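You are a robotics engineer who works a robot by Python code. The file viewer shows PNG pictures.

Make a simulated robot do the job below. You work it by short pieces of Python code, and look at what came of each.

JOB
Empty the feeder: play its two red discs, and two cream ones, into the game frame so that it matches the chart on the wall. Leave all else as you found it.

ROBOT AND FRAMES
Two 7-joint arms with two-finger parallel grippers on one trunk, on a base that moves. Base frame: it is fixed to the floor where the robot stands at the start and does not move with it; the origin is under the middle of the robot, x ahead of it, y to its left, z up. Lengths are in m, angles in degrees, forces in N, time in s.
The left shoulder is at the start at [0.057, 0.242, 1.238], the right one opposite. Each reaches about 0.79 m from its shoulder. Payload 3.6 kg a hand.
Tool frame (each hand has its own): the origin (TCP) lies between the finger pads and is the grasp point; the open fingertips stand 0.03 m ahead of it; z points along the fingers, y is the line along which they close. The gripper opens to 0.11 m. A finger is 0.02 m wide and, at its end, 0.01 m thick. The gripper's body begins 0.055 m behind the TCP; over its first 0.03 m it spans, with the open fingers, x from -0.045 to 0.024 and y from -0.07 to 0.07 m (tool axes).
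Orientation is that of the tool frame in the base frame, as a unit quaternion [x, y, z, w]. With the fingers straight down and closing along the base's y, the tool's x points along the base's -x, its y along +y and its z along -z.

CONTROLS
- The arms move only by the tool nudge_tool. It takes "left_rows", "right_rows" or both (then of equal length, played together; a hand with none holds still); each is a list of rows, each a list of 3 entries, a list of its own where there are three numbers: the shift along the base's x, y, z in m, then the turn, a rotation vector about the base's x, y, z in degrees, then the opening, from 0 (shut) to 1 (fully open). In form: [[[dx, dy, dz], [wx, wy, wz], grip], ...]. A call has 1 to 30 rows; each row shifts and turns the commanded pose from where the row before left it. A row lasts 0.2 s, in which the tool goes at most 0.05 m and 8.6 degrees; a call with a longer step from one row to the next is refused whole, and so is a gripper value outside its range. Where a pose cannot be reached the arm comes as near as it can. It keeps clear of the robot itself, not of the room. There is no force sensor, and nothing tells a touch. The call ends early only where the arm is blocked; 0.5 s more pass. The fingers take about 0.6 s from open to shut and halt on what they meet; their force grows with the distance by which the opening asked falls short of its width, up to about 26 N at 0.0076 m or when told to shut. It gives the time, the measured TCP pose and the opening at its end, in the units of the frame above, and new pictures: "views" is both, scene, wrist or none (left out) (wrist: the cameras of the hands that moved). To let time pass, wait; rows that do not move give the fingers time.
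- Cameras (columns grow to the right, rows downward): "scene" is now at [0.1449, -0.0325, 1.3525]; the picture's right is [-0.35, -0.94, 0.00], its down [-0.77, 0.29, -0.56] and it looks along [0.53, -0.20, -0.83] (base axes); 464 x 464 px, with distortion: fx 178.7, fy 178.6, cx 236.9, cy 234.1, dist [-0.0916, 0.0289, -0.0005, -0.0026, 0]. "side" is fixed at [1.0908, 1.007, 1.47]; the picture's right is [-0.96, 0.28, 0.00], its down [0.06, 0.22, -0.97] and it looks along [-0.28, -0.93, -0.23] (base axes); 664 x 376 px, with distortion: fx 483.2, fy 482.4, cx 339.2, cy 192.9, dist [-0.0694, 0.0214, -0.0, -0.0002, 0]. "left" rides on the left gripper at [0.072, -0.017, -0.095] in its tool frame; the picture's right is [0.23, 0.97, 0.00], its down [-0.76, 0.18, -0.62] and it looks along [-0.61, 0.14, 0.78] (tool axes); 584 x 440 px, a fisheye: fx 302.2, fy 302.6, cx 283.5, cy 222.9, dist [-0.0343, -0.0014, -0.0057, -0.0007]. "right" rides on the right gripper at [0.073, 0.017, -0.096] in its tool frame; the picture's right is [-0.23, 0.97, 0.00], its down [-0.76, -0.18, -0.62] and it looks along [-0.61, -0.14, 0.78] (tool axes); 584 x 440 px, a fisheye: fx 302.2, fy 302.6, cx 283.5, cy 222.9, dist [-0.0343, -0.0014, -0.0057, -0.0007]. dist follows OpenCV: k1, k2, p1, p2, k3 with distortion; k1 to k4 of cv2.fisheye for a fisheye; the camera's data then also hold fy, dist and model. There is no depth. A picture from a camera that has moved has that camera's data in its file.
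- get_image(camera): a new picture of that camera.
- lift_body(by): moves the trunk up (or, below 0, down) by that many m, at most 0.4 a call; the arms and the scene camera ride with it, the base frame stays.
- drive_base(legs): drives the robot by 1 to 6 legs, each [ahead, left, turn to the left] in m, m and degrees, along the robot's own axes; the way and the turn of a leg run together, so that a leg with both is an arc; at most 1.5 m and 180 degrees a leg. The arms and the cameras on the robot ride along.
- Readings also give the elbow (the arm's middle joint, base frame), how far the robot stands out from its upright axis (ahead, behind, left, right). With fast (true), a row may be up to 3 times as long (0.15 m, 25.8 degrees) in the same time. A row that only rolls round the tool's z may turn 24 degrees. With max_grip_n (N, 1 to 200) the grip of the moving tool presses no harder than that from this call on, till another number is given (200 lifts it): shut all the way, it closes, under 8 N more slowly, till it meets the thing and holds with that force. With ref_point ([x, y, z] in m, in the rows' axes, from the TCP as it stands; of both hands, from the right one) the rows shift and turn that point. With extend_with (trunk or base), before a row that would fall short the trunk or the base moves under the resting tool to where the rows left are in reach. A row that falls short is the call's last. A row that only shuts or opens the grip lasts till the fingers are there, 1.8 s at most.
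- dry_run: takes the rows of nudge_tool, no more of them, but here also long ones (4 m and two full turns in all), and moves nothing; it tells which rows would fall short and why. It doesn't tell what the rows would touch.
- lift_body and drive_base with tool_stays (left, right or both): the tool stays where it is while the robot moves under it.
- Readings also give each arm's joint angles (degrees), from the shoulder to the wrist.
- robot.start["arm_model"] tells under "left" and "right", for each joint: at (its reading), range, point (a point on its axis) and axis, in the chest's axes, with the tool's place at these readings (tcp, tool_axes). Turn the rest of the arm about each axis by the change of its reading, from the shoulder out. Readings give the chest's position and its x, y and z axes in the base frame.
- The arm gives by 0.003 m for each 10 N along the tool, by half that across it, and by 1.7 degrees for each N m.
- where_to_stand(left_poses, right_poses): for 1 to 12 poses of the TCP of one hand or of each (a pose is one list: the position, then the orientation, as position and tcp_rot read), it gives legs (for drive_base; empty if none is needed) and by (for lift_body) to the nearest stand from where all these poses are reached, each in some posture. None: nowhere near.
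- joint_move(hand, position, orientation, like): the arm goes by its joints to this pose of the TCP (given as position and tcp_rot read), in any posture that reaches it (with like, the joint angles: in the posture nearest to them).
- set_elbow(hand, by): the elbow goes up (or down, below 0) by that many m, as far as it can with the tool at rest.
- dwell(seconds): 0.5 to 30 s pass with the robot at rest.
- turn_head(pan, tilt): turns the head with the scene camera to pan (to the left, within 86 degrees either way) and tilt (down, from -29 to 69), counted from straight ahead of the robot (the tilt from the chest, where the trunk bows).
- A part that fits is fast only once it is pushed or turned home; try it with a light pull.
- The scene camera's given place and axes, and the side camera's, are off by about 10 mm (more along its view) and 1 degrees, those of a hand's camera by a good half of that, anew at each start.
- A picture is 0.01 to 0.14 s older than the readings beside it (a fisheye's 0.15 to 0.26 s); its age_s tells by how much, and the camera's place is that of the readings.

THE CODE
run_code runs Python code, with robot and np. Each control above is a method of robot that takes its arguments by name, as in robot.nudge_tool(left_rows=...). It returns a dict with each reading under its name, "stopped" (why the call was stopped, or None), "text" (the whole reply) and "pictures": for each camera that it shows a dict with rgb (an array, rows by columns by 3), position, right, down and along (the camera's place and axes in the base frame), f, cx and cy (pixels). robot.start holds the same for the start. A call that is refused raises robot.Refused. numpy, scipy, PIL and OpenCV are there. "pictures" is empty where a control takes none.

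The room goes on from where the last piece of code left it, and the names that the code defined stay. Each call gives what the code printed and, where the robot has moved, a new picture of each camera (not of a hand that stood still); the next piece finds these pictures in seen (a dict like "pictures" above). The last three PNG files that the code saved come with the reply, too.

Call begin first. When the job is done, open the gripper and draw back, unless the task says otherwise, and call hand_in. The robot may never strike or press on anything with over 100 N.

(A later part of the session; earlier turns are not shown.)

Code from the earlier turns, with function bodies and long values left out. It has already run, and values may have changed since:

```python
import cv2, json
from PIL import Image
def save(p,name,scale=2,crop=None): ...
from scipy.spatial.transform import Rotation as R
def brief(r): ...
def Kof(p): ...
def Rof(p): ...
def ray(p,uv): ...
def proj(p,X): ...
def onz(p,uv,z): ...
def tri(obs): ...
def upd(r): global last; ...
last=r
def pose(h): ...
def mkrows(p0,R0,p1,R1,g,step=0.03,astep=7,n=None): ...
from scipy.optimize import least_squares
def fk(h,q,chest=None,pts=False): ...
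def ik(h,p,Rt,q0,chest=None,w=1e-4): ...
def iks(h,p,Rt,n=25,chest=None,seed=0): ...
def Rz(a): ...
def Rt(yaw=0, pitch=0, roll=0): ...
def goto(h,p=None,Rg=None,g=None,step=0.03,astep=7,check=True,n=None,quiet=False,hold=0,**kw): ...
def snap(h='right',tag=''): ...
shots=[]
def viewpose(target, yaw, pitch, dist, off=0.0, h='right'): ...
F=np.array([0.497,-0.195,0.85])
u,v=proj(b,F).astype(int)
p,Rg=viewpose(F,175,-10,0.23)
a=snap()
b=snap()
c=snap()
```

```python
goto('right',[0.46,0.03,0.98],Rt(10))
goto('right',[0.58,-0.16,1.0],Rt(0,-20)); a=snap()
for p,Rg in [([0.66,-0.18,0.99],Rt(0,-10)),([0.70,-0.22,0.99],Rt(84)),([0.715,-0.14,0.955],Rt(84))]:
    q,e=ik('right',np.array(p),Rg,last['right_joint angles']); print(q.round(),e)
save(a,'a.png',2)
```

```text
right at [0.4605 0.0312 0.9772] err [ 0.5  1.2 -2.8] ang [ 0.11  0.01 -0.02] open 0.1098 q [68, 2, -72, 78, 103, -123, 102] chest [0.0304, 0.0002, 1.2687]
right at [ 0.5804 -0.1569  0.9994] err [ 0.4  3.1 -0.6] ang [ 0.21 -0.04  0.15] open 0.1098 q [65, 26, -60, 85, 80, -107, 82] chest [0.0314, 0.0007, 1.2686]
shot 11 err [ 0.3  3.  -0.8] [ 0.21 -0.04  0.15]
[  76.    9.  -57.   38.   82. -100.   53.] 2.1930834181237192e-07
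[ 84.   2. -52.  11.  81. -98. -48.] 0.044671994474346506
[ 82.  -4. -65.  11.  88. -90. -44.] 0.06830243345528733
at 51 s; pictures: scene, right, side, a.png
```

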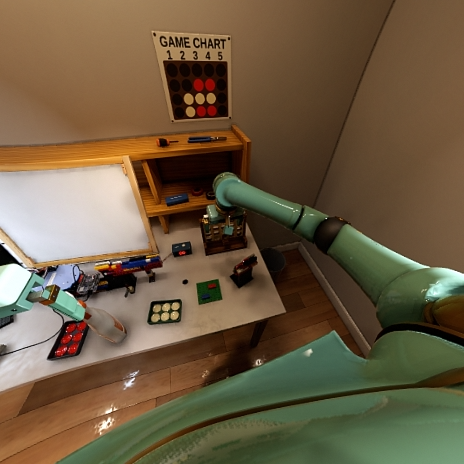

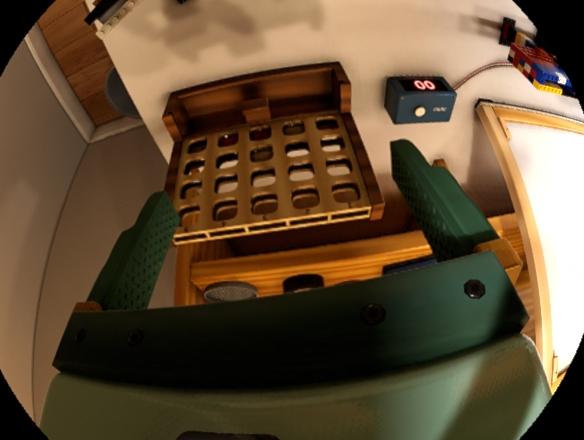

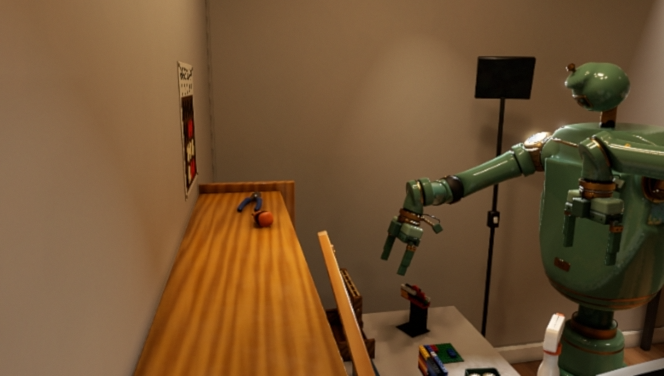

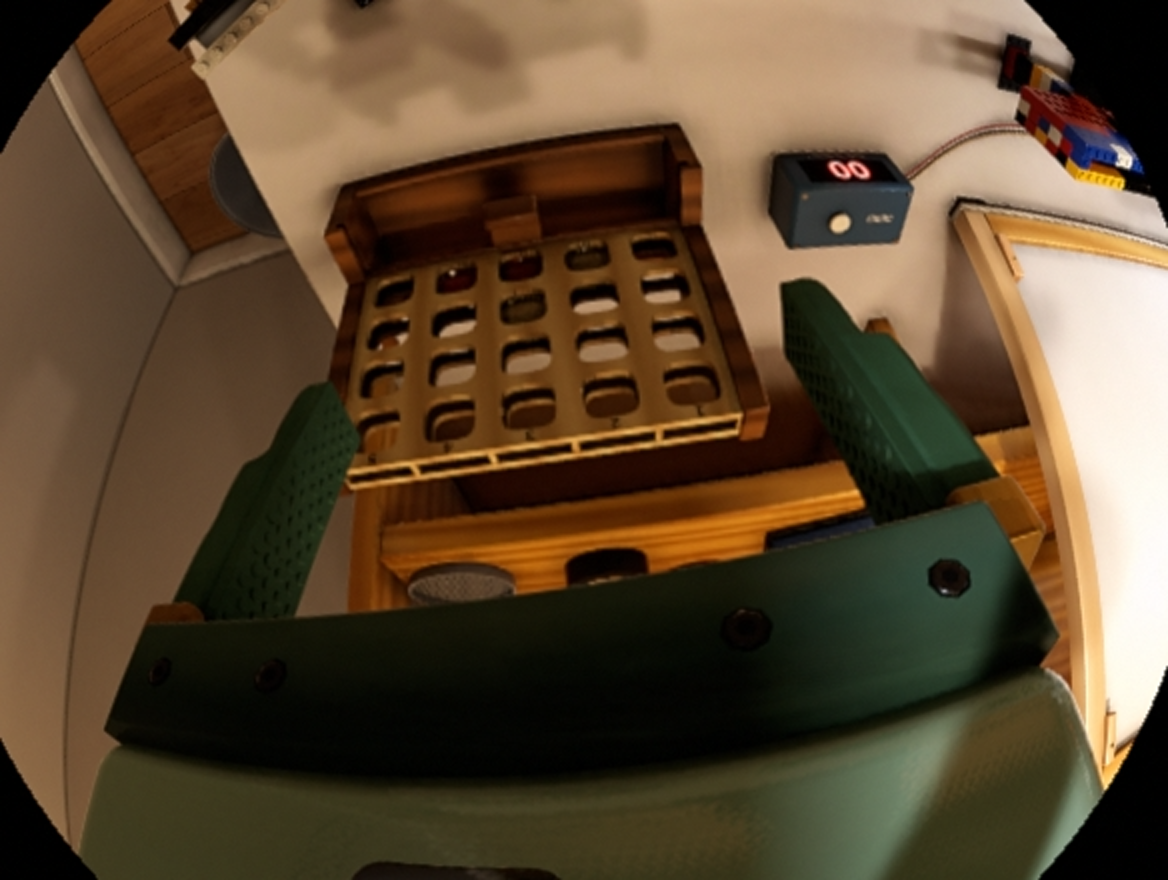

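```python
goto('right',[0.66,-0.19,1.0],Rt(5,-12)); a=snap()
goto('right',[0.63,-0.24,0.99],Rt(50,-15)); b=snap()
save(a,'a.png',2);save(b,'b.png',2)
def P7(p,Rg): return list(map(float,p))+list(map(float,Rg.as_quat()))
ps=[P7([0.715,-0.14,0.96],Rt(84)),P7([0.715,-0.14,1.0],Rt(84)),P7([0.705,-0.22,0.96],Rt(84)),P7([0.497,-0.195,0.87],Rt(124)),P7([0.46,0.11,0.77],Rt(45))]
print(robot.where_to_stand(right_poses=ps)['text'])
```

```text
right at [ 0.6609 -0.1901  0.9961] err [ 0.9 -0.1 -3.9] ang [0.15 0.06 0.09] open 0.1098 q [75, 12, -56, 43, 83, -100, 49] chest [0.0307, -0.0012, 1.2683]
shot 12 err [ 1.7  1.1 -3.3] [ 0.16 -0.05  0.09]
right at [ 0.6301 -0.2375  0.9887] err [ 0.1  2.5 -1.3] ang [ 0.19  0.13 -0.1 ] open 0.1098 q [68, 25, -50, 56, 94, -102, 2] chest [0.0311, -0.0008, 1.2683]
shot 13 err [ 0.   2.4 -1.5] [0.28 0.16 0.07]
legs: [[0.15, 0.075, 0.0]]
by: -0.1
at 56 s; pictures: scene, right, side, a.png, b.png
```

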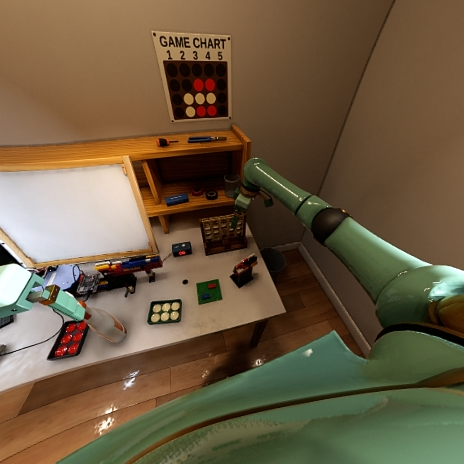

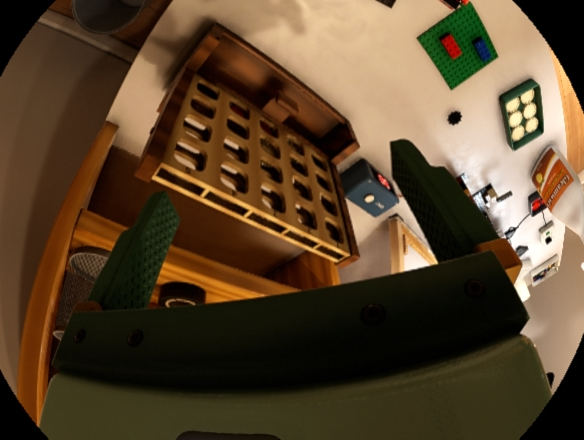

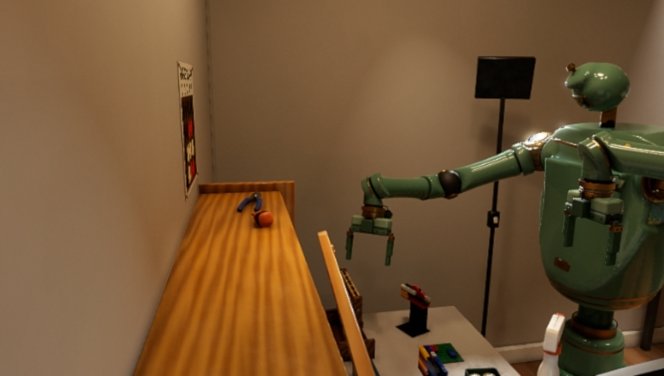

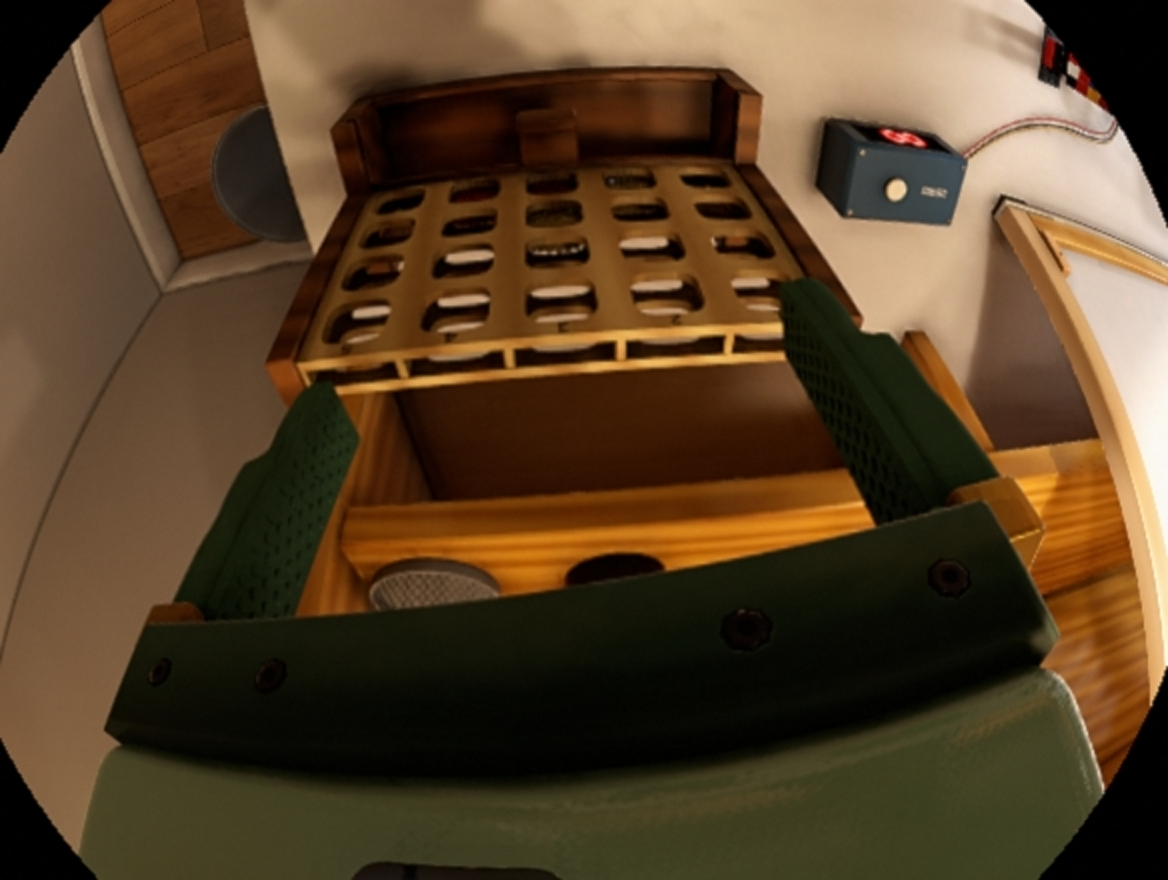

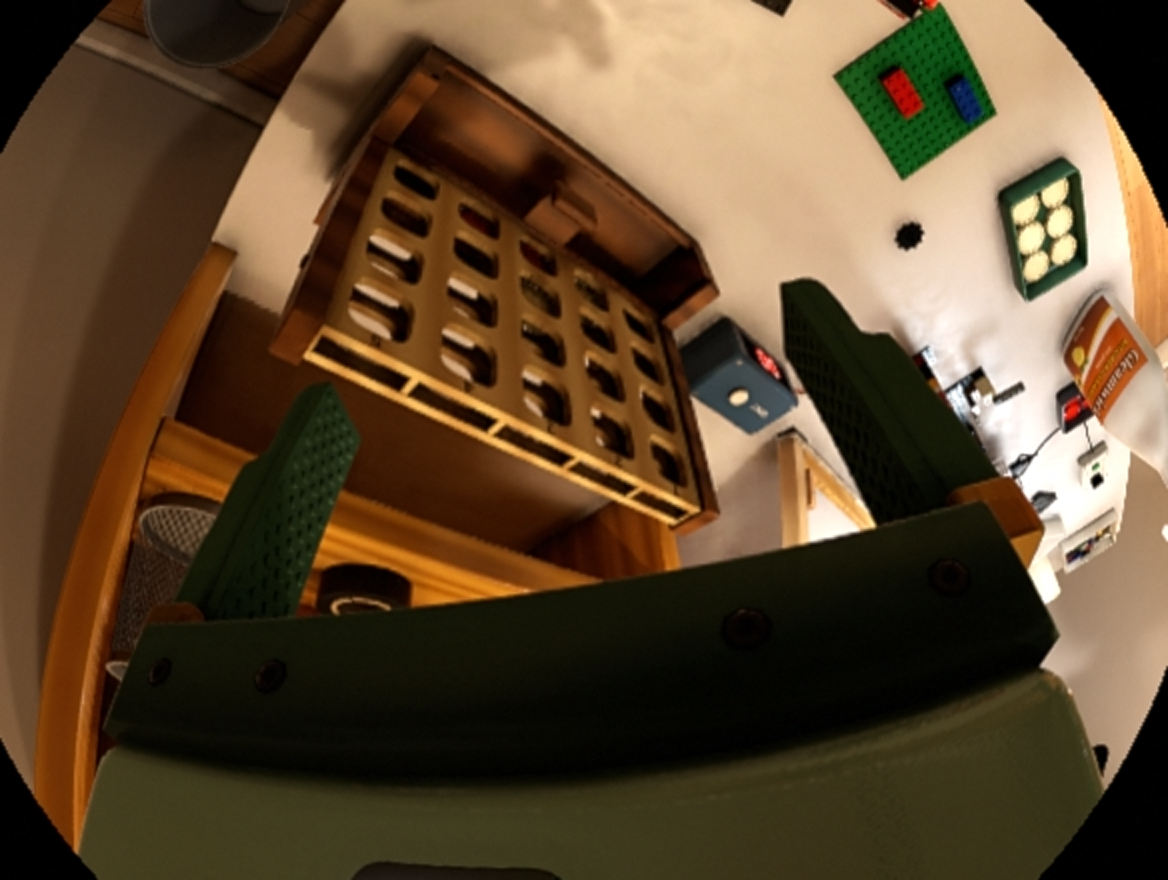

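```python
E=np.array([(s['tp']-s['cp'])*1000 for s in shots]); print('meas-cmd',E.mean(0),E.std(0))
C1=np.array([s['tR'].inv().apply(s['nom']['position']-s['tp'])*1000 for s in shots]); print('cam in meas tool',C1.mean(0),C1.std(0))
off=E.mean(0)/1000
C2=np.array([s['cR'].inv().apply(s['nom']['position']-s['cp']-off)*1000 for s in shots]); print('cam in cmd tool',C2.mean(0),C2.std(0))
def nomR(s): return R.from_matrix(np.stack([s['nom'][k] for k in ['right','down','along']],1))
RC=R.concatenate([s['tR'].inv()*nomR(s) for s in shots]); RC0=RC.mean(); print((RC*RC0.inv()).as_rotvec(degrees=True).std(0))
RC2=R.concatenate([s['cR'].inv()*nomR(s) for s in shots]); print((RC2*RC2.mean().inv()).as_rotvec(degrees=True).std(0))
EA=np.array([(s['tR']*s['cR'].inv()).as_rotvec(degrees=True) for s in shots]); print(EA.mean(0),EA.std(0))
O={0:dict(GA=(738,28),GB=(906,40),GC=(907,199),GD=(750,200),gear=(964,229),FB1=(593,95),FB4=(455,176)),
1:dict(GD=(707,187),GC=(852,100),GA=(594,40),gear=(927,94),btn=(1034,369),FB1=(508,178),FB2=(628,243)),
2:dict(GA=(499,43),GD=(691,132),FB1=(493,212),FB2=(642,221),FB3=(623,361),btn=(1103,178)),
3:dict(GA=(776,219),GB=(888,298),GC=(805,407),GD=(688,348),FB4=(475,189),FB1=(627,197)),
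4:dict(GA=(795,81),GB=(902,153),GC=(786,231),GD=(668,190),gear=(807,258),FB4=(401,71),FB1=(611,61),FB3=(413,184)),
5:dict(GA=(732,362),GB=(750,475),GC=(623,506),GD=(585,402),gear=(615,552),FB4=(561,155),FB1=(653,263)),
6:dict(GD=(470,384),GC=(419,495),GB=(549,540),gear=(378,530),FB3=(502,166),FB2=(498,312),btn=(141,478)),
7:dict(GC=(243,301),GD=(381,253),GA=(440,379),gear=(175,302),FB2=(468,225),FB3=(596,140),FB4=(669,243)),
8:dict(GD=(416,13),GC=(453,197),GB=(653,171),gear=(438,289),btn=(139,372),c1=(715,341),c2=(710,397),c3=(703,446),c4=(647,341),c5=(646,398),c6=(643,448)),
9:dict(GC=(274,120),GB=(519,13),gear=(284,241),c1=(670,237),c2=(682,322),c3=(691,397),c4=(570,251),c5=(589,336),c6=(605,410)),
10:dict(GA=(131,299),GB=(303,282),GD=(185,462),gear=(434,499),FB1=(58,365),FB2=(123,459),FB3=(70,491),c1=(532,219),c2=(632,232),c3=(727,247),c4=(518,309),c5=(612,320),c6=(702,332)),
11:dict(btn=(840,222),d45=(415,468),d34=(493,459),d23=(576,446),d12=(659,435)),
12:dict(btn=(895,189),d45=(403,368),d34=(509,356),d23=(621,349),d12=(729,343)),
13:dict(btn=(738,397),gear=(908,235),GD=(834,75),GC=(903,179),GB=(997,113),d45=(410,385),d34=(495,428),d23=(571,463),d12=(633,492))}
O={i:{k:np.array(v)/2-0.25 for k,v in d.items()} for i,d in O.items()}
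def setcam(s,pos,Rm):
    s['position']=pos; M=Rm.as_matrix(); s['right'],s['down'],s['along']=M[:,0],M[:,1],M[:,2]
CT0=C1.mean(0)/1000
def prior(s):
    Rc=nomR(s)*RC0.inv()
    Rm=R.concatenate([s['tR'],Rc,s['cR']]).mean()
    pm=(s['tp']+(s['nom']['position']-Rm.apply(CT0))+(s['cp']+s.get('off',off)))/3
    return pm,Rm
def BA(O,sp=0.0007,sa=0.12,spx=0.5,verbose=True):
    ids=sorted(O); names=sorted({k for d in O.values() for k in d})
    pri={i:prior(shots[i]) for i in ids}
    for i in ids:
        setcam(shots[i],pri[i][0]+pri[i][1].apply(CT0),pri[i][1]*RC0)
    names=[k for k in names if sum(k in O[i] for i in ids)>1]
    X0=np.array([tri([(shots[i],O[i][k]) for i in ids if k in O[i]])[0] for k in names])
    def f(x,det=False):
        he=x[:6]; X=x[6+6*len(ids):].reshape(-1,3); res=[he[:3]/0.006,he[3:]/np.radians(0.7)]; D={}
        for j,i in enumerate(ids):
            d=x[6+6*j:12+6*j]; p=pri[i][0]+d[:3]; Rm=R.from_rotvec(d[3:])*pri[i][1]
            setcam(shots[i],p+Rm.apply(CT0+he[:3]),Rm*R.from_rotvec(he[3:])*RC0); shots[i]['bp'],shots[i]['bR']=p,Rm
            ks=[k for k in O[i] if k in names]
            e=proj(shots[i],X[[names.index(k) for k in ks]])-np.array([O[i][k] for k in ks])
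            res+=[d[:3]/sp,d[3:]/np.radians(sa),e.ravel()/spx]; D[i]=dict(zip(ks,e.round(1).tolist()))
        return D if det else np.concatenate(res)
    x0=np.r_[np.zeros(6+6*len(ids)),X0.ravel()]
    s=least_squares(f,x0,loss='soft_l1',f_scale=2,x_scale=1e-3)
    D=f(s.x,True); cov=np.linalg.inv(s.jac.T@s.jac); sd=np.sqrt(np.diag(cov))
    he=s.x[:6]; X=dict(zip(names,s.x[6+6*len(ids):].reshape(-1,3)))
    if verbose:
        print('he',(he[:3]*1000).round(2),np.degrees(he[3:]).round(2),'sd',(sd[:3]*1000).round(2),np.degrees(sd[3:6]).round(2))
        for j,i in enumerate(ids): print(i,(s.x[6+6*j:9+6*j]*1000).round(1),np.degrees(s.x[9+6*j:12+6*j]).round(2),{k:v for k,v in D[i].items() if np.hypot(*v)>0.9})
        for k in X: print(k,X[k].round(4))
    return he,X
he,X=BA(O)
for a,b in [('GA','GB'),('GB','GC'),('GC','GD'),('GD','GA'),('FB1','FB2'),('FB2','FB3'),('d12','d23'),('d23','d34'),('d34','d45')]: print(a,b,np.linalg.norm(X[a]-X[b]).round(4))
```

```text
meas-cmd [ 0.6052664   1.71687829 -1.14623876] [0.75884848 1.00502205 1.019405  ]
cam in meas tool [ 72.24961461  17.19784241 -95.55739634] [1.0754558  0.75000426 1.19738373]
cam in cmd tool [ 72.45813475  16.91915315 -95.54889516] [1.30322523 0.77552456 1.23544729]
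[0.08218656 0.11636875 0.08430106]
[0.12737749 0.15507952 0.11235716]
[0.04798359 0.0234134  0.04305613] [0.1445432  0.13972002 0.14946837]
he [-3.6   2.76  3.11] [-0.23  0.33  0.38] sd [0.69 0.56 1.33] [0.09 0.12 0.11]
0 [-1.5 -0.6  0.4] [-0.03  0.11 -0.11] {'FB1': [-1.1, -0.1], 'FB4': [-0.4, -0.9]}
1 [ 0.1 -0.6 -0.1] [-0.05 -0.   -0.05] {}
2 [ 0.4  0.7 -0.8] [ 0.02 -0.02  0.  ] {}
3 [0.6 0.1 0. ] [ 0.02 -0.09  0.04] {'GA': [-0.7, -0.6]}
4 [0.  0.1 0.1] [-0.07  0.02  0.11] {}
5 [0.1 0.2 0.3] [ 0.07 -0.01  0.02] {}
6 [ 0.1 -0.3 -0. ] [-0.04 -0.02 -0.06] {}
7 [ 0.1 -0.  -0.1] [ 0.01 -0.02  0.09] {}
8 [ 0.2  0.1 -0.1] [-0.03 -0.05 -0.05] {}
9 [-1.   0.4  0. ] [0.04 0.05 0.01] {}
10 [ 0.4 -0.2  0.3] [ 0.01  0.   -0.08] {'GD': [-0.1, -1.1]}
11 [0.  0.5 0. ] [-0.01  0.01  0.06] {}
12 [-0.3 -0.5 -0.5] [-0.01  0.02 -0.03] {}
13 [0.1 0.2 0.3] [ 0.04 -0.03  0.03] {}
FB1 [ 0.4499 -0.1742  0.7404]
FB2 [ 0.5175 -0.1544  0.7411]
FB3 [ 0.54   -0.2298  0.741 ]
FB4 [ 0.4722 -0.2498  0.7406]
GA [ 0.4264 -0.095   0.7406]
GB [ 0.4356 -0.      0.7408]
GC [ 0.5298 -0.0098  0.7414]
GD [ 0.5205 -0.1043  0.7408]
btn [0.7225 0.0073 0.7867]
c1 [0.4195 0.0944 0.7467]
c2 [0.4263 0.1289 0.7467]
c3 [0.4333 0.1642 0.7452]
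c4 [0.4546 0.0862 0.7467]
c5 [0.4613 0.1209 0.7468]
c6 [0.4685 0.156  0.7457]
d12 [ 0.7083 -0.1339  0.9228]
d23 [ 0.7047 -0.1704  0.923 ]
d34 [ 0.7011 -0.2072  0.9234]
d45 [ 0.6978 -0.2433  0.9231]
gear [0.5522 0.0339 0.7417]
GA GB 0.0955
GB GC 0.0947
GC GD 0.0949
GD GA 0.0945
FB1 FB2 0.0704
FB2 FB3 0.0788
d12 d23 0.0367
d23 d34 0.037
d34 d45 0.0363
at 56 s; pictures: none, as the robot has not moved
```

```python
def ortho(s,o,ex,ey,w,h,res=0.0002,gamma=1.0,grid=0.01,col=(0,255,255)):
    # picture centred at o; ex to the right, ey upward
    o,ex,ey=map(lambda a:np.array(a,float),(o,ex,ey))
    nx,ny=int(round(w/res)),int(round(h/res))
    gx,gy=np.meshgrid((np.arange(nx)-nx/2)*res,(ny/2-np.arange(ny))*res)
    Pw=o+gx[...,None]*ex+gy[...,None]*ey
    uv=proj(s,Pw.reshape(-1,3)).reshape(ny,nx,2).astype(np.float32)
    im=cv2.remap(s['rgb'],uv[...,0],uv[...,1],cv2.INTER_CUBIC)
    if gamma!=1: im=(255*(im/255.)**gamma).astype(np.uint8)
    im=np.ascontiguousarray(im)
    if grid:
        for i in range(-int(w/2/grid),int(w/2/grid)+1):
            for j in range(-int(h/2/grid),int(h/2/grid)+1):
                c=(int(round(nx/2+i*grid/res)),int(round(ny/2-j*grid/res)))
                cv2.drawMarker(im,c,col,cv2.MARKER_CROSS,13 if (i==0 and j==0) else 5,1)
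    return im
def sv(im,name): Image.fromarray(im).save(name)
cc=np.mean([X['c%d'%i] for i in range(1,7)],0); 
tu=(X['c3']-X['c1']+X['c6']-X['c4']); tu[2]=0; tu/=np.linalg.norm(tu); tv=np.array([tu[1],-tu[0],0])
print(cc,tu,tv,np.degrees(np.arctan2(tu[1],tu[0])))
for i in range(1,7): print(i,((X['c%d'%i]-cc)@tu*1000).round(1),((X['c%d'%i]-cc)@tv*1000).round(1))
sv(np.vstack([ortho(shots[i],cc,-tu,tv,0.16,0.11,gamma=0.6) for i in (9,10)]),'a.png')
gc=np.mean([X[k] for k in ['GA','GB','GC','GD']],0); gu=X['GB']-X['GA']; gu[2]=0; gu/=np.linalg.norm(gu); gv=np.array([gu[1],-gu[0],0])
sv(np.hstack([ortho(shots[i],gc,-gu,gv,0.11,0.11,gamma=0.6,grid=0.008) for i in (0,1)]),'b.png')
```

```text
[0.44393514 0.12511095 0.74628715] [0.19487754 0.98082758 0.        ] [ 0.98082758 -0.19487754  0.        ] 78.76242987516375
1 -34.8 -18.0
2 0.3 -18.0
3 36.2 -18.0
4 -36.1 18.0
5 -0.7 17.9
6 35.1 18.1
at 56 s; pictures: a.png, b.png
```

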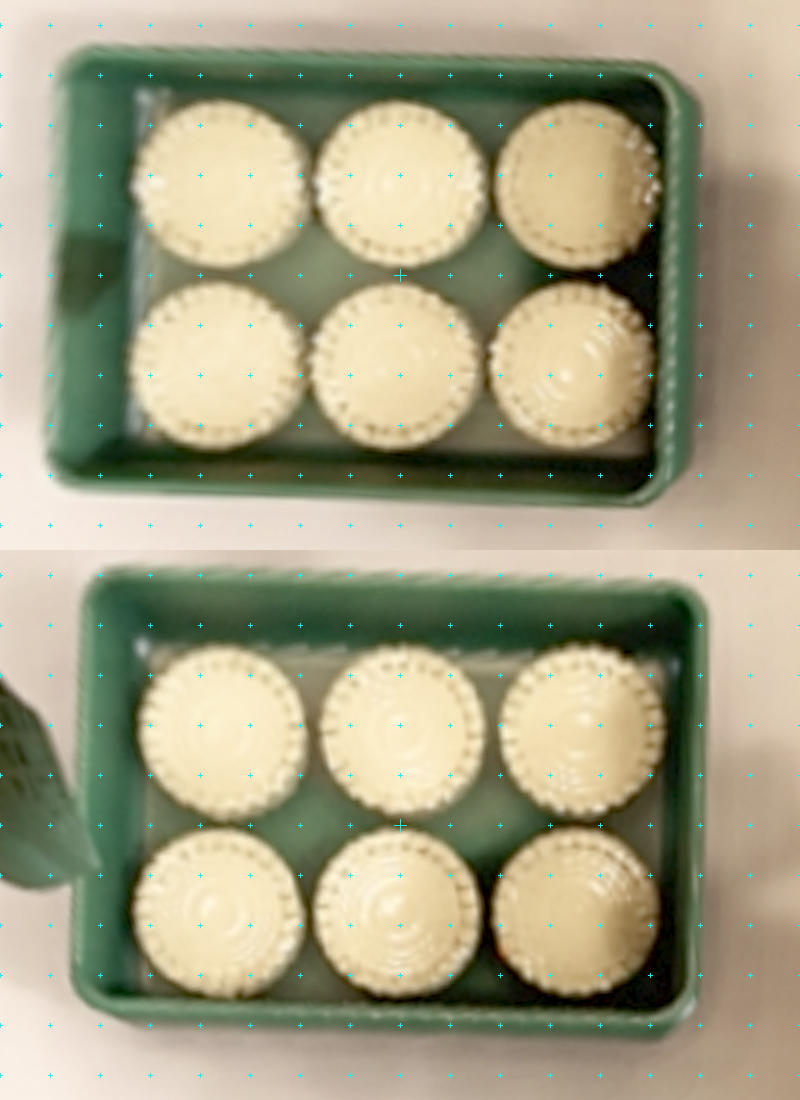

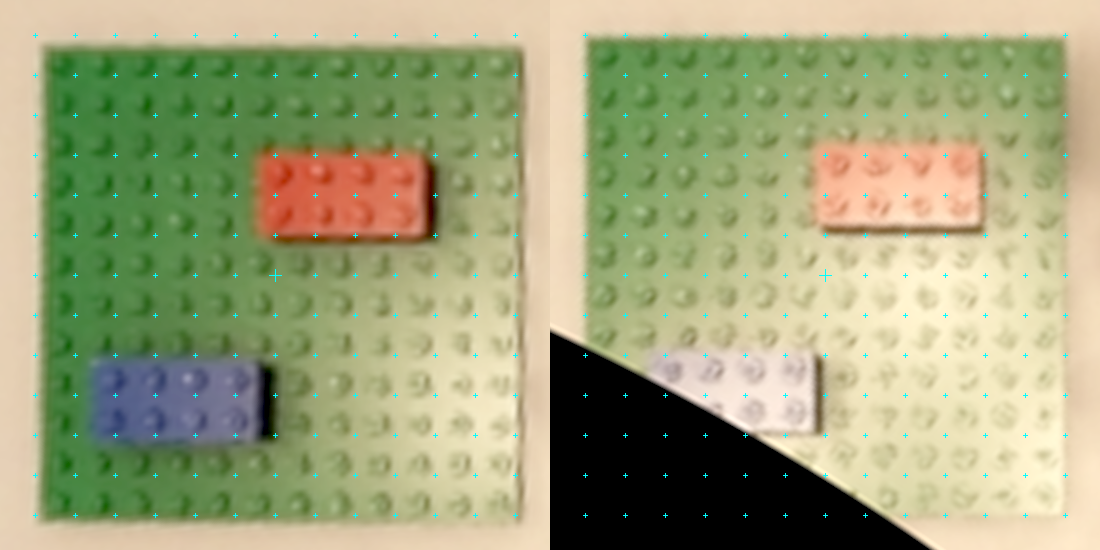

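```python
goto('right',[0.52,-0.22,1.02],Rt(30,0))
goto('right',[0.55,0.05,1.0],Rt(30,-10)); a=snap()
l=snap('left')
save(a,'a.png',2); save(l,'b.png',4,(300,100,584,400))
r=robot.turn_head(pan=40,tilt=45); save(r['pictures']['scene'],'c.png',3,(60,60,464,400))
```

```text
right at [ 0.5222 -0.2159  1.0188] err [ 2.2  4.1 -1.2] ang [-0.11 -0.03  0.02] open 0.1098 q [71, 35, -64, 87, 113, -125, 59] chest [0.0312, -0.0007, 1.2682]
right at [0.5499 0.0519 1.0013] err [-0.1  1.9  1.3] ang [-0.09  0.12 -0.12] open 0.1098 q [74, -4, -69, 59, 90, -107, 61] chest [0.0311, -0.0012, 1.2683]
shot 14 err [-0.3  1.9  1.2] [-0.09  0.12 -0.12]
shot 15 err [ 0.1  0.1 -0.1] [0. 0. 0.]
at 62 s; pictures: scene, right, side, a.png, b.png, c.png
```

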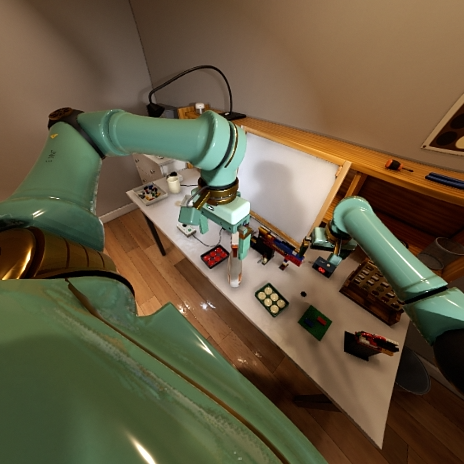

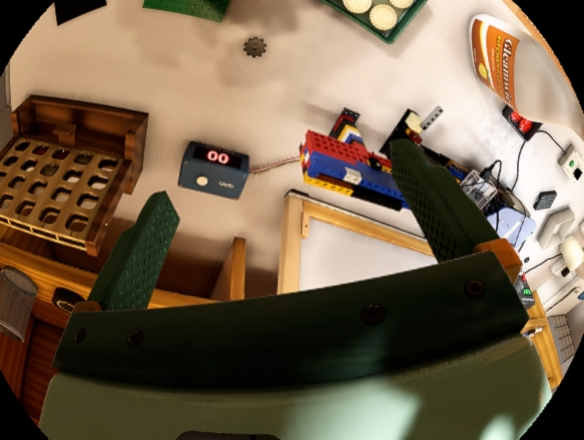

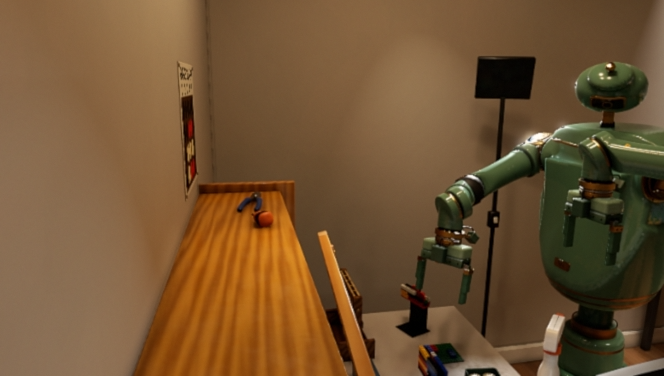

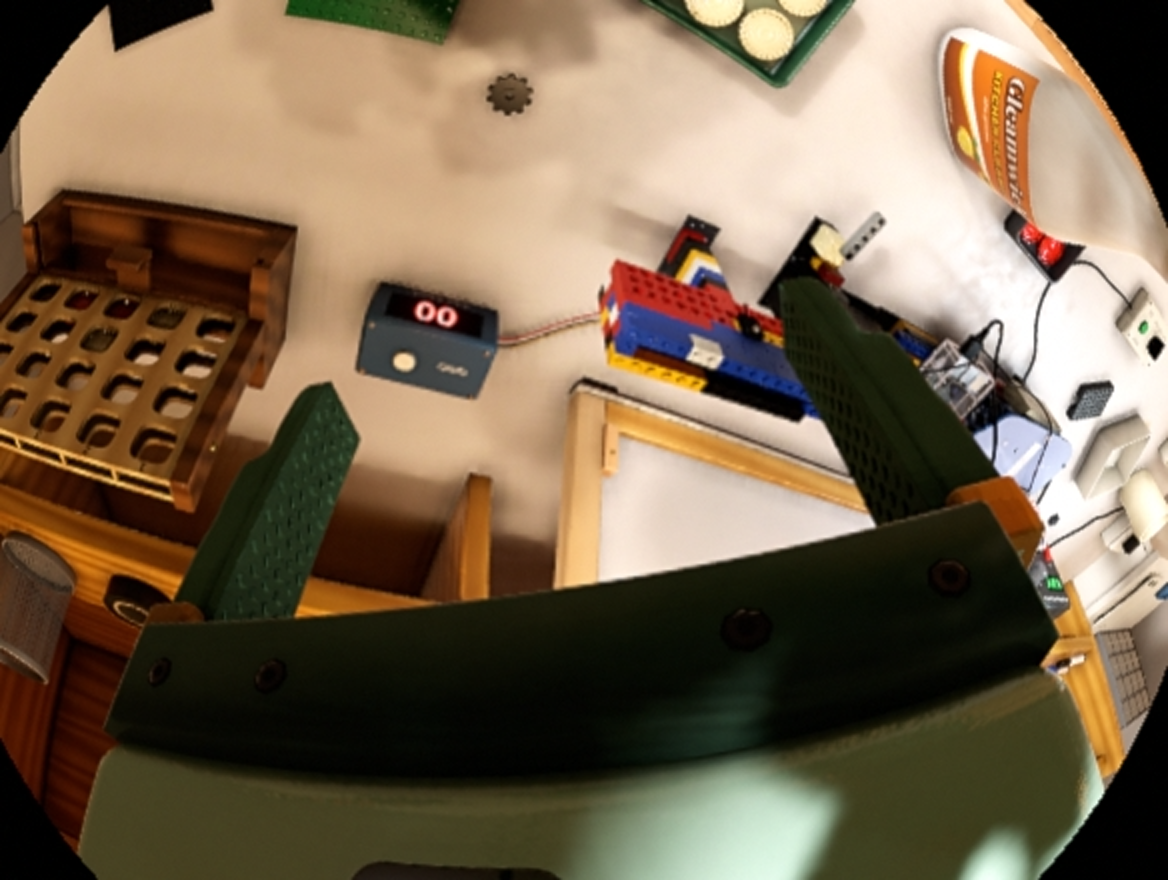

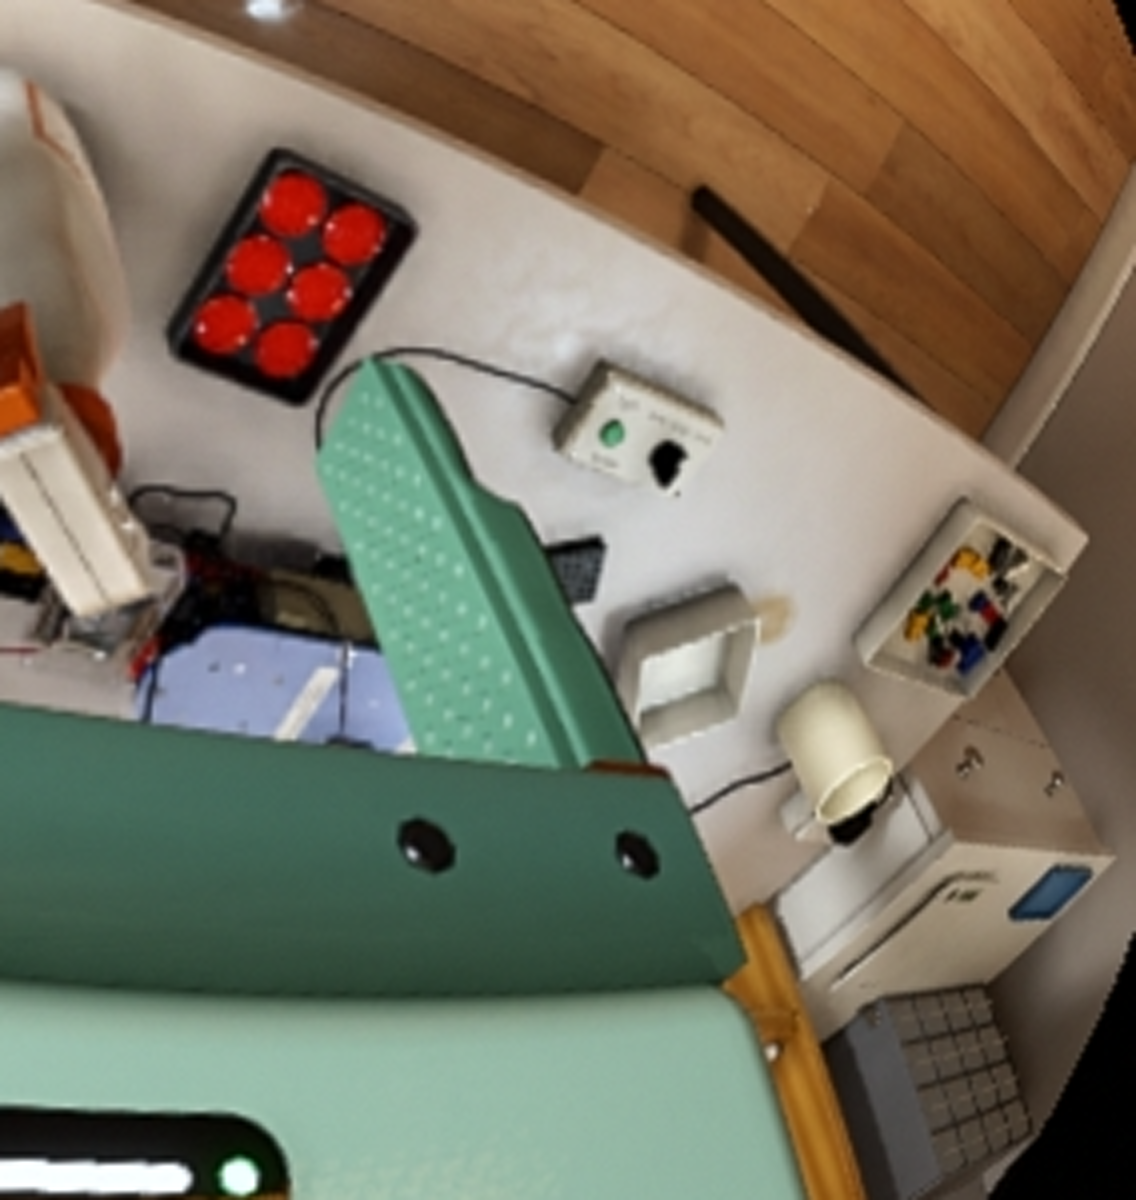

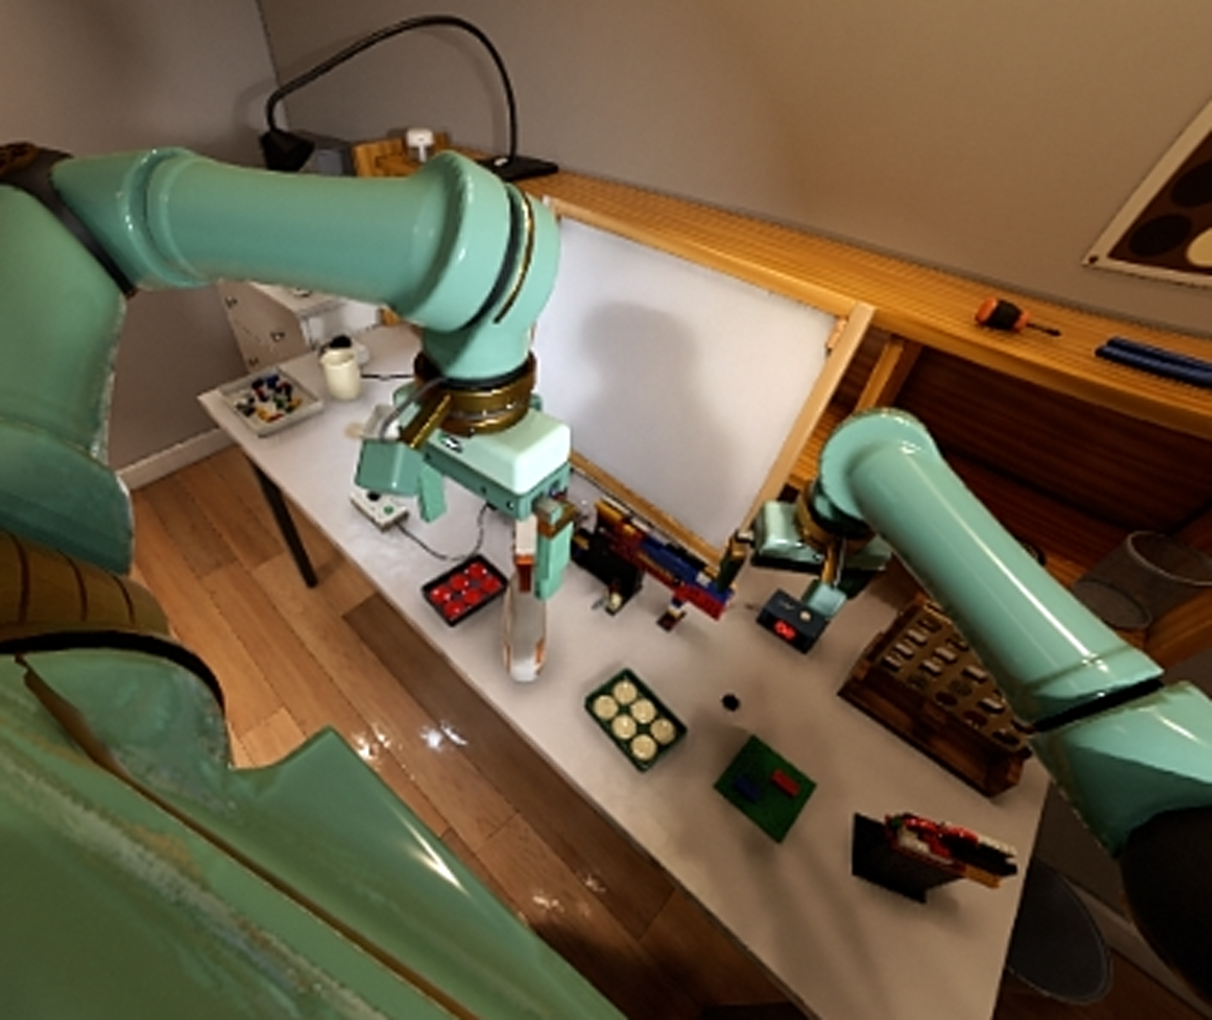

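```python
HE={'right':(CT0+he[:3],R.from_rotvec(he[3:])*RC0)}
print(HE['right'][0])
def toolcam(s):
    c=dict(s); setcam(c,*HE[s['h']]); return c
robot.turn_head(pan=-10,tilt=45)
goto('right',[0.50,0.0,0.97],Rt(10,0))
fs=[]
for g in [1,0.6,0.3,0.0]:
    goto('right',g=g,hold=4,quiet=True); s=snap(); fs.append(s); print(s['open'])
c=toolcam(fs[0])
ims=[ortho(c,[0,y,0.01],[1,0,0],[0,0,-1],0.05,0.08,res=0.0001,gamma=0.5,grid=0.005) for y in (-0.055,0.055)]
sv(np.hstack(ims),'a.png')
save(np.vstack([(255*(s['rgb'][120:330,130:470]/255.)**0.6).astype(np.uint8) for s in fs[:2]]),'b.png',3)
save(np.vstack([(255*(s['rgb'][120:330,130:470]/255.)**0.6).astype(np.uint8) for s in fs[2:]]),'c.png',3)
```

```text
[ 0.06865113  0.01996164 -0.09244993]
right at [0.5001 0.0014 0.9713] err [0.1 1.4 1.3] ang [0.   0.   0.21] open 0.1098 q [70, 5, -73, 72, 102, -117, 91] chest [0.0307, 0.0008, 1.2691]
shot 16 err [0.5 1.4 0.9] [0.   0.   0.21]
0.1098
shot 17 err [0.3 1.7 1.1] [0.   0.   0.21]
0.0662
shot 18 err [-0.6  1.2 -1. ] [0.   0.   0.21]
0.0335
shot 19 err [-1.   1.  -0.9] [0.   0.   0.21]
0.0
at 73 s; pictures: scene, right, side, a.png, b.png, c.png
```

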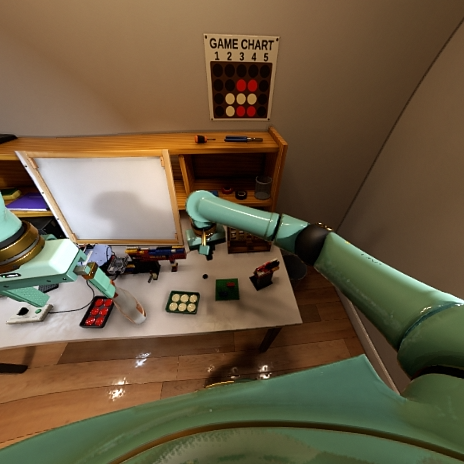

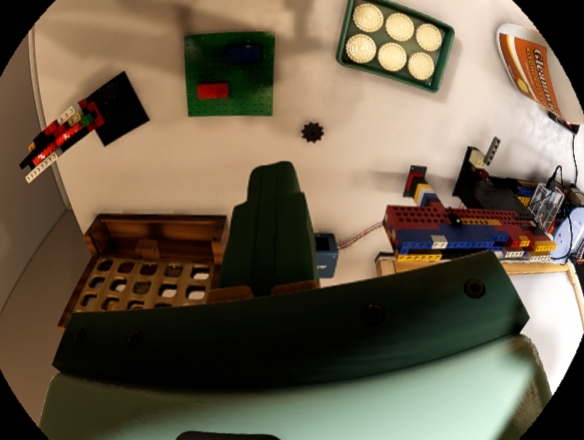

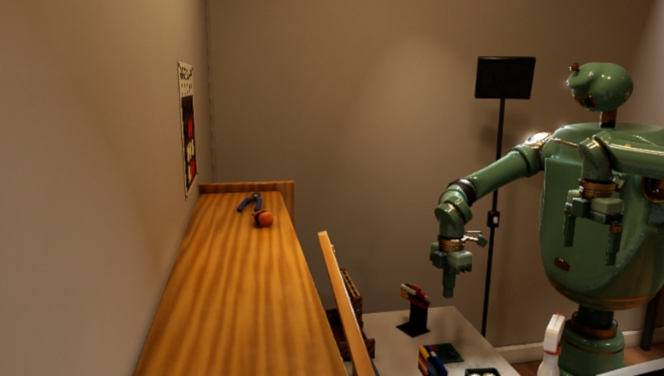

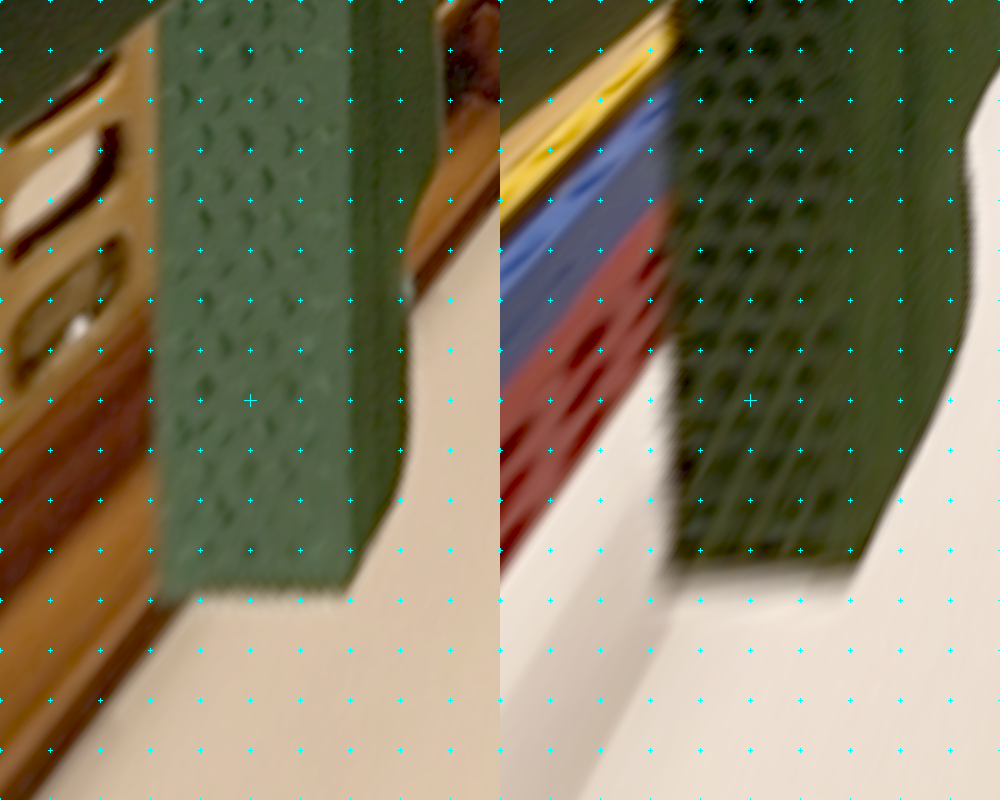

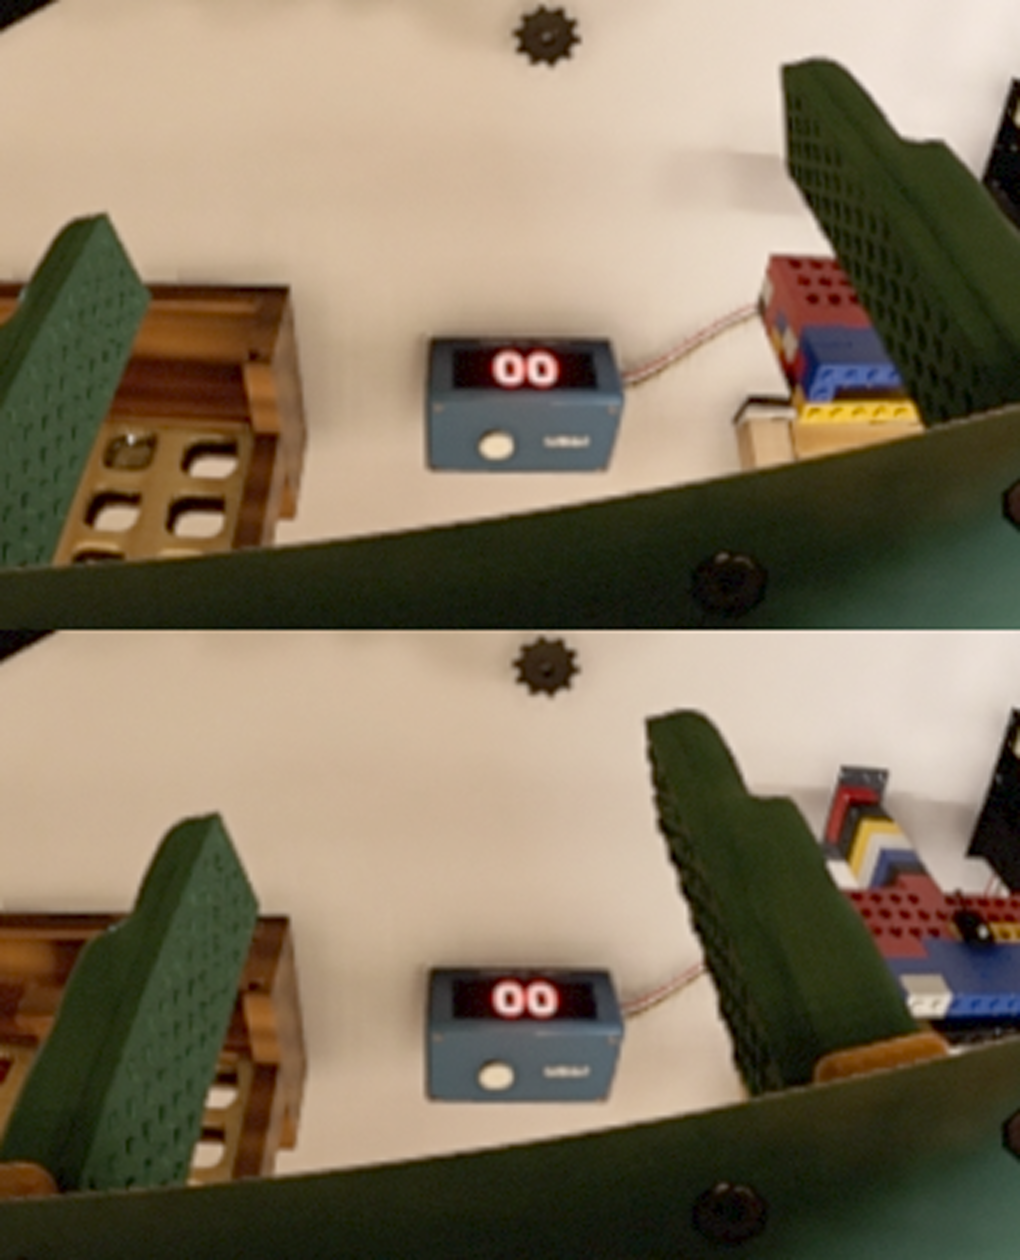

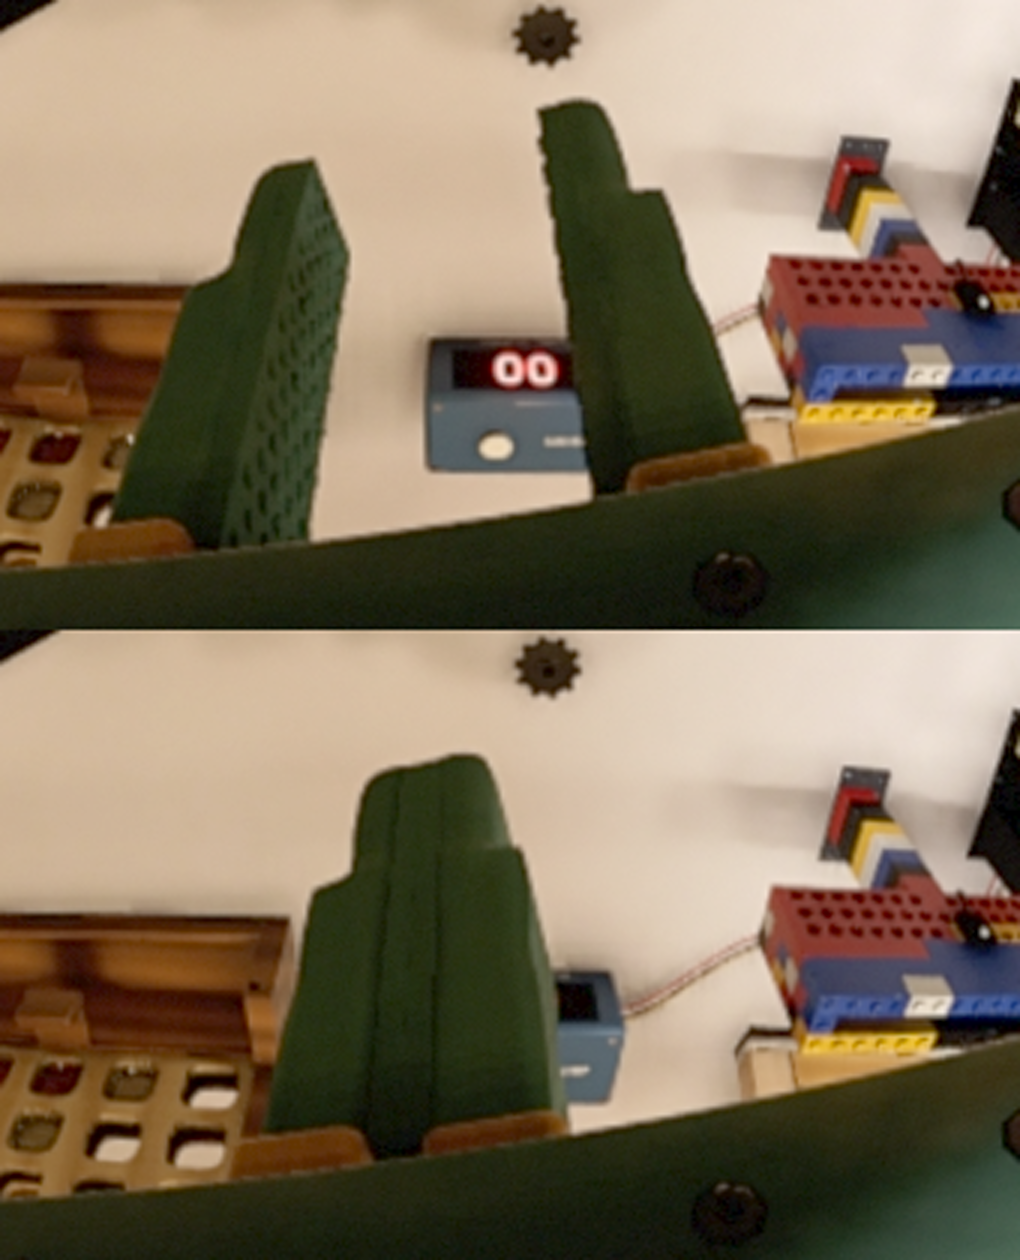

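```python
def c3(x,y): return np.array([130+(x+0.5)/3-0.5,120+(y+0.5)/3-0.5])
FO=[([0.01,-0.0549,0.03],c3(104,212)),([-0.01,-0.0549,0.03],c3(150,295)),([0.01,0.0549,0.03],c3(781,66)),([-0.01,0.0549,0.03],c3(785,172)),
([0.01,-0.0331,0.03],c3(217,183)),([-0.01,-0.0331,0.03],c3(259,278)),([0.01,0.0331,0.03],c3(645,88)),
([0.01,-0.01675,0.03],c3(313,159)),([-0.01,-0.01675,0.03],c3(349,253)),([0.01,0.01675,0.03],c3(538,109))]
FP=np.array([f[0] for f in FO]);FU=np.array([f[1] for f in FO])
c=toolcam(fs[0]); print((proj(c,FP)-FU).round(1))
def f(x):
    c=dict(fs[0]); setcam(c,HE['right'][0]+x[:3],HE['right'][1]); P=FP.copy(); P[:,0]*=x[3]; return (proj(c,P)-FU).ravel()
s=least_squares(f,[0,0,0,1]); print(s.x, s.fun.round(1))
def f(x):
    c=dict(fs[0]); setcam(c,HE['right'][0]+x[:3],R.from_rotvec(x[4:])*HE['right'][1]); P=FP.copy(); P[:,0]*=x[3]; return (proj(c,P)-FU).ravel()
s=least_squares(f,[0,0,0,1,0,0,0]); print(s.x, s.fun.round(1))
goto('right',[0.42,0.11,0.86],Rt(-10,0),g=1)
goto('right',[0.44,0.125,0.81],Rt(-11,0)); a=snap()
goto('right',[0.435,0.12,0.82],Rt(35,20)); b=snap()
goto('right',[0.44,0.10,0.815],Rt(79,-25)); c=snap()
for s,n in zip((a,b,c),'abc'): save(s,n+'.png',2)
```

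```text
[[ 0.7 -1.3]
 [ 1.2  1.8]
 [-1.8 -1.5]
 [-0.7  0.4]
 [ 1.3 -1.9]
 [ 1.6 -0.7]
 [-2.5 -0.9]
 [ 1.2 -1.9]
 [ 1.9  1.2]
 [-2.6 -1. ]]
[-1.05357822e-03 -3.07801702e-04  2.10265572e-03  9.22483612e-01] [-0.3  0.4 -0.8  1.4  0.2 -0.3  1.  -0.7  0.7 -0.3  0.2 -1.2 -1.1  0.3
  1.  -0.3  0.9  0.6 -1.7  0.3]
[ 0.00482023 -0.00137861  0.00518772  0.95008014 -0.00474932 -0.04725692
 -0.00672424] [-0.9  0.1 -0.6  1.1  0.5  0.1  0.5 -0.3  0.4 -0.5  0.4 -1.4 -0.8  0.6
  0.9 -0.5  1.2  0.4 -1.4  0.4]
right at [0.4201 0.1123 0.8597] err [ 0.1  2.3 -0.3] ang [-0.01 -0.11 -0.21] open 0.11 q [59, -13, -81, 57, 83, -101, 110] chest [0.0307, 0.0003, 1.2691]
Traceback (most recent call last):
  File "code22", line 15, in <module>
    goto('right',[0.44,0.125,0.81],Rt(-11,0)); a=snap()
    ~~~~^^^^^^^^^^^^^^^^^^^^^^^^^^^^^^^^^^^^^
  File "code11", line 20, in goto
    if 'every row is in reach' not in d: raise RuntimeError(d)
                                         ^^^^^^^^^^^^^^^^^^^^^
RuntimeError: right hand would fall short: row 2 (row 2: joint 2 at its end (1 is at the shoulder); short by 0.004 m and 0.0 degrees; the last pose is in reach with the trunk moved by -0.1 m; with extend_with the robot looks for a place from which the rows are in reach)
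at 74 s; pictures: scene, right, side
```

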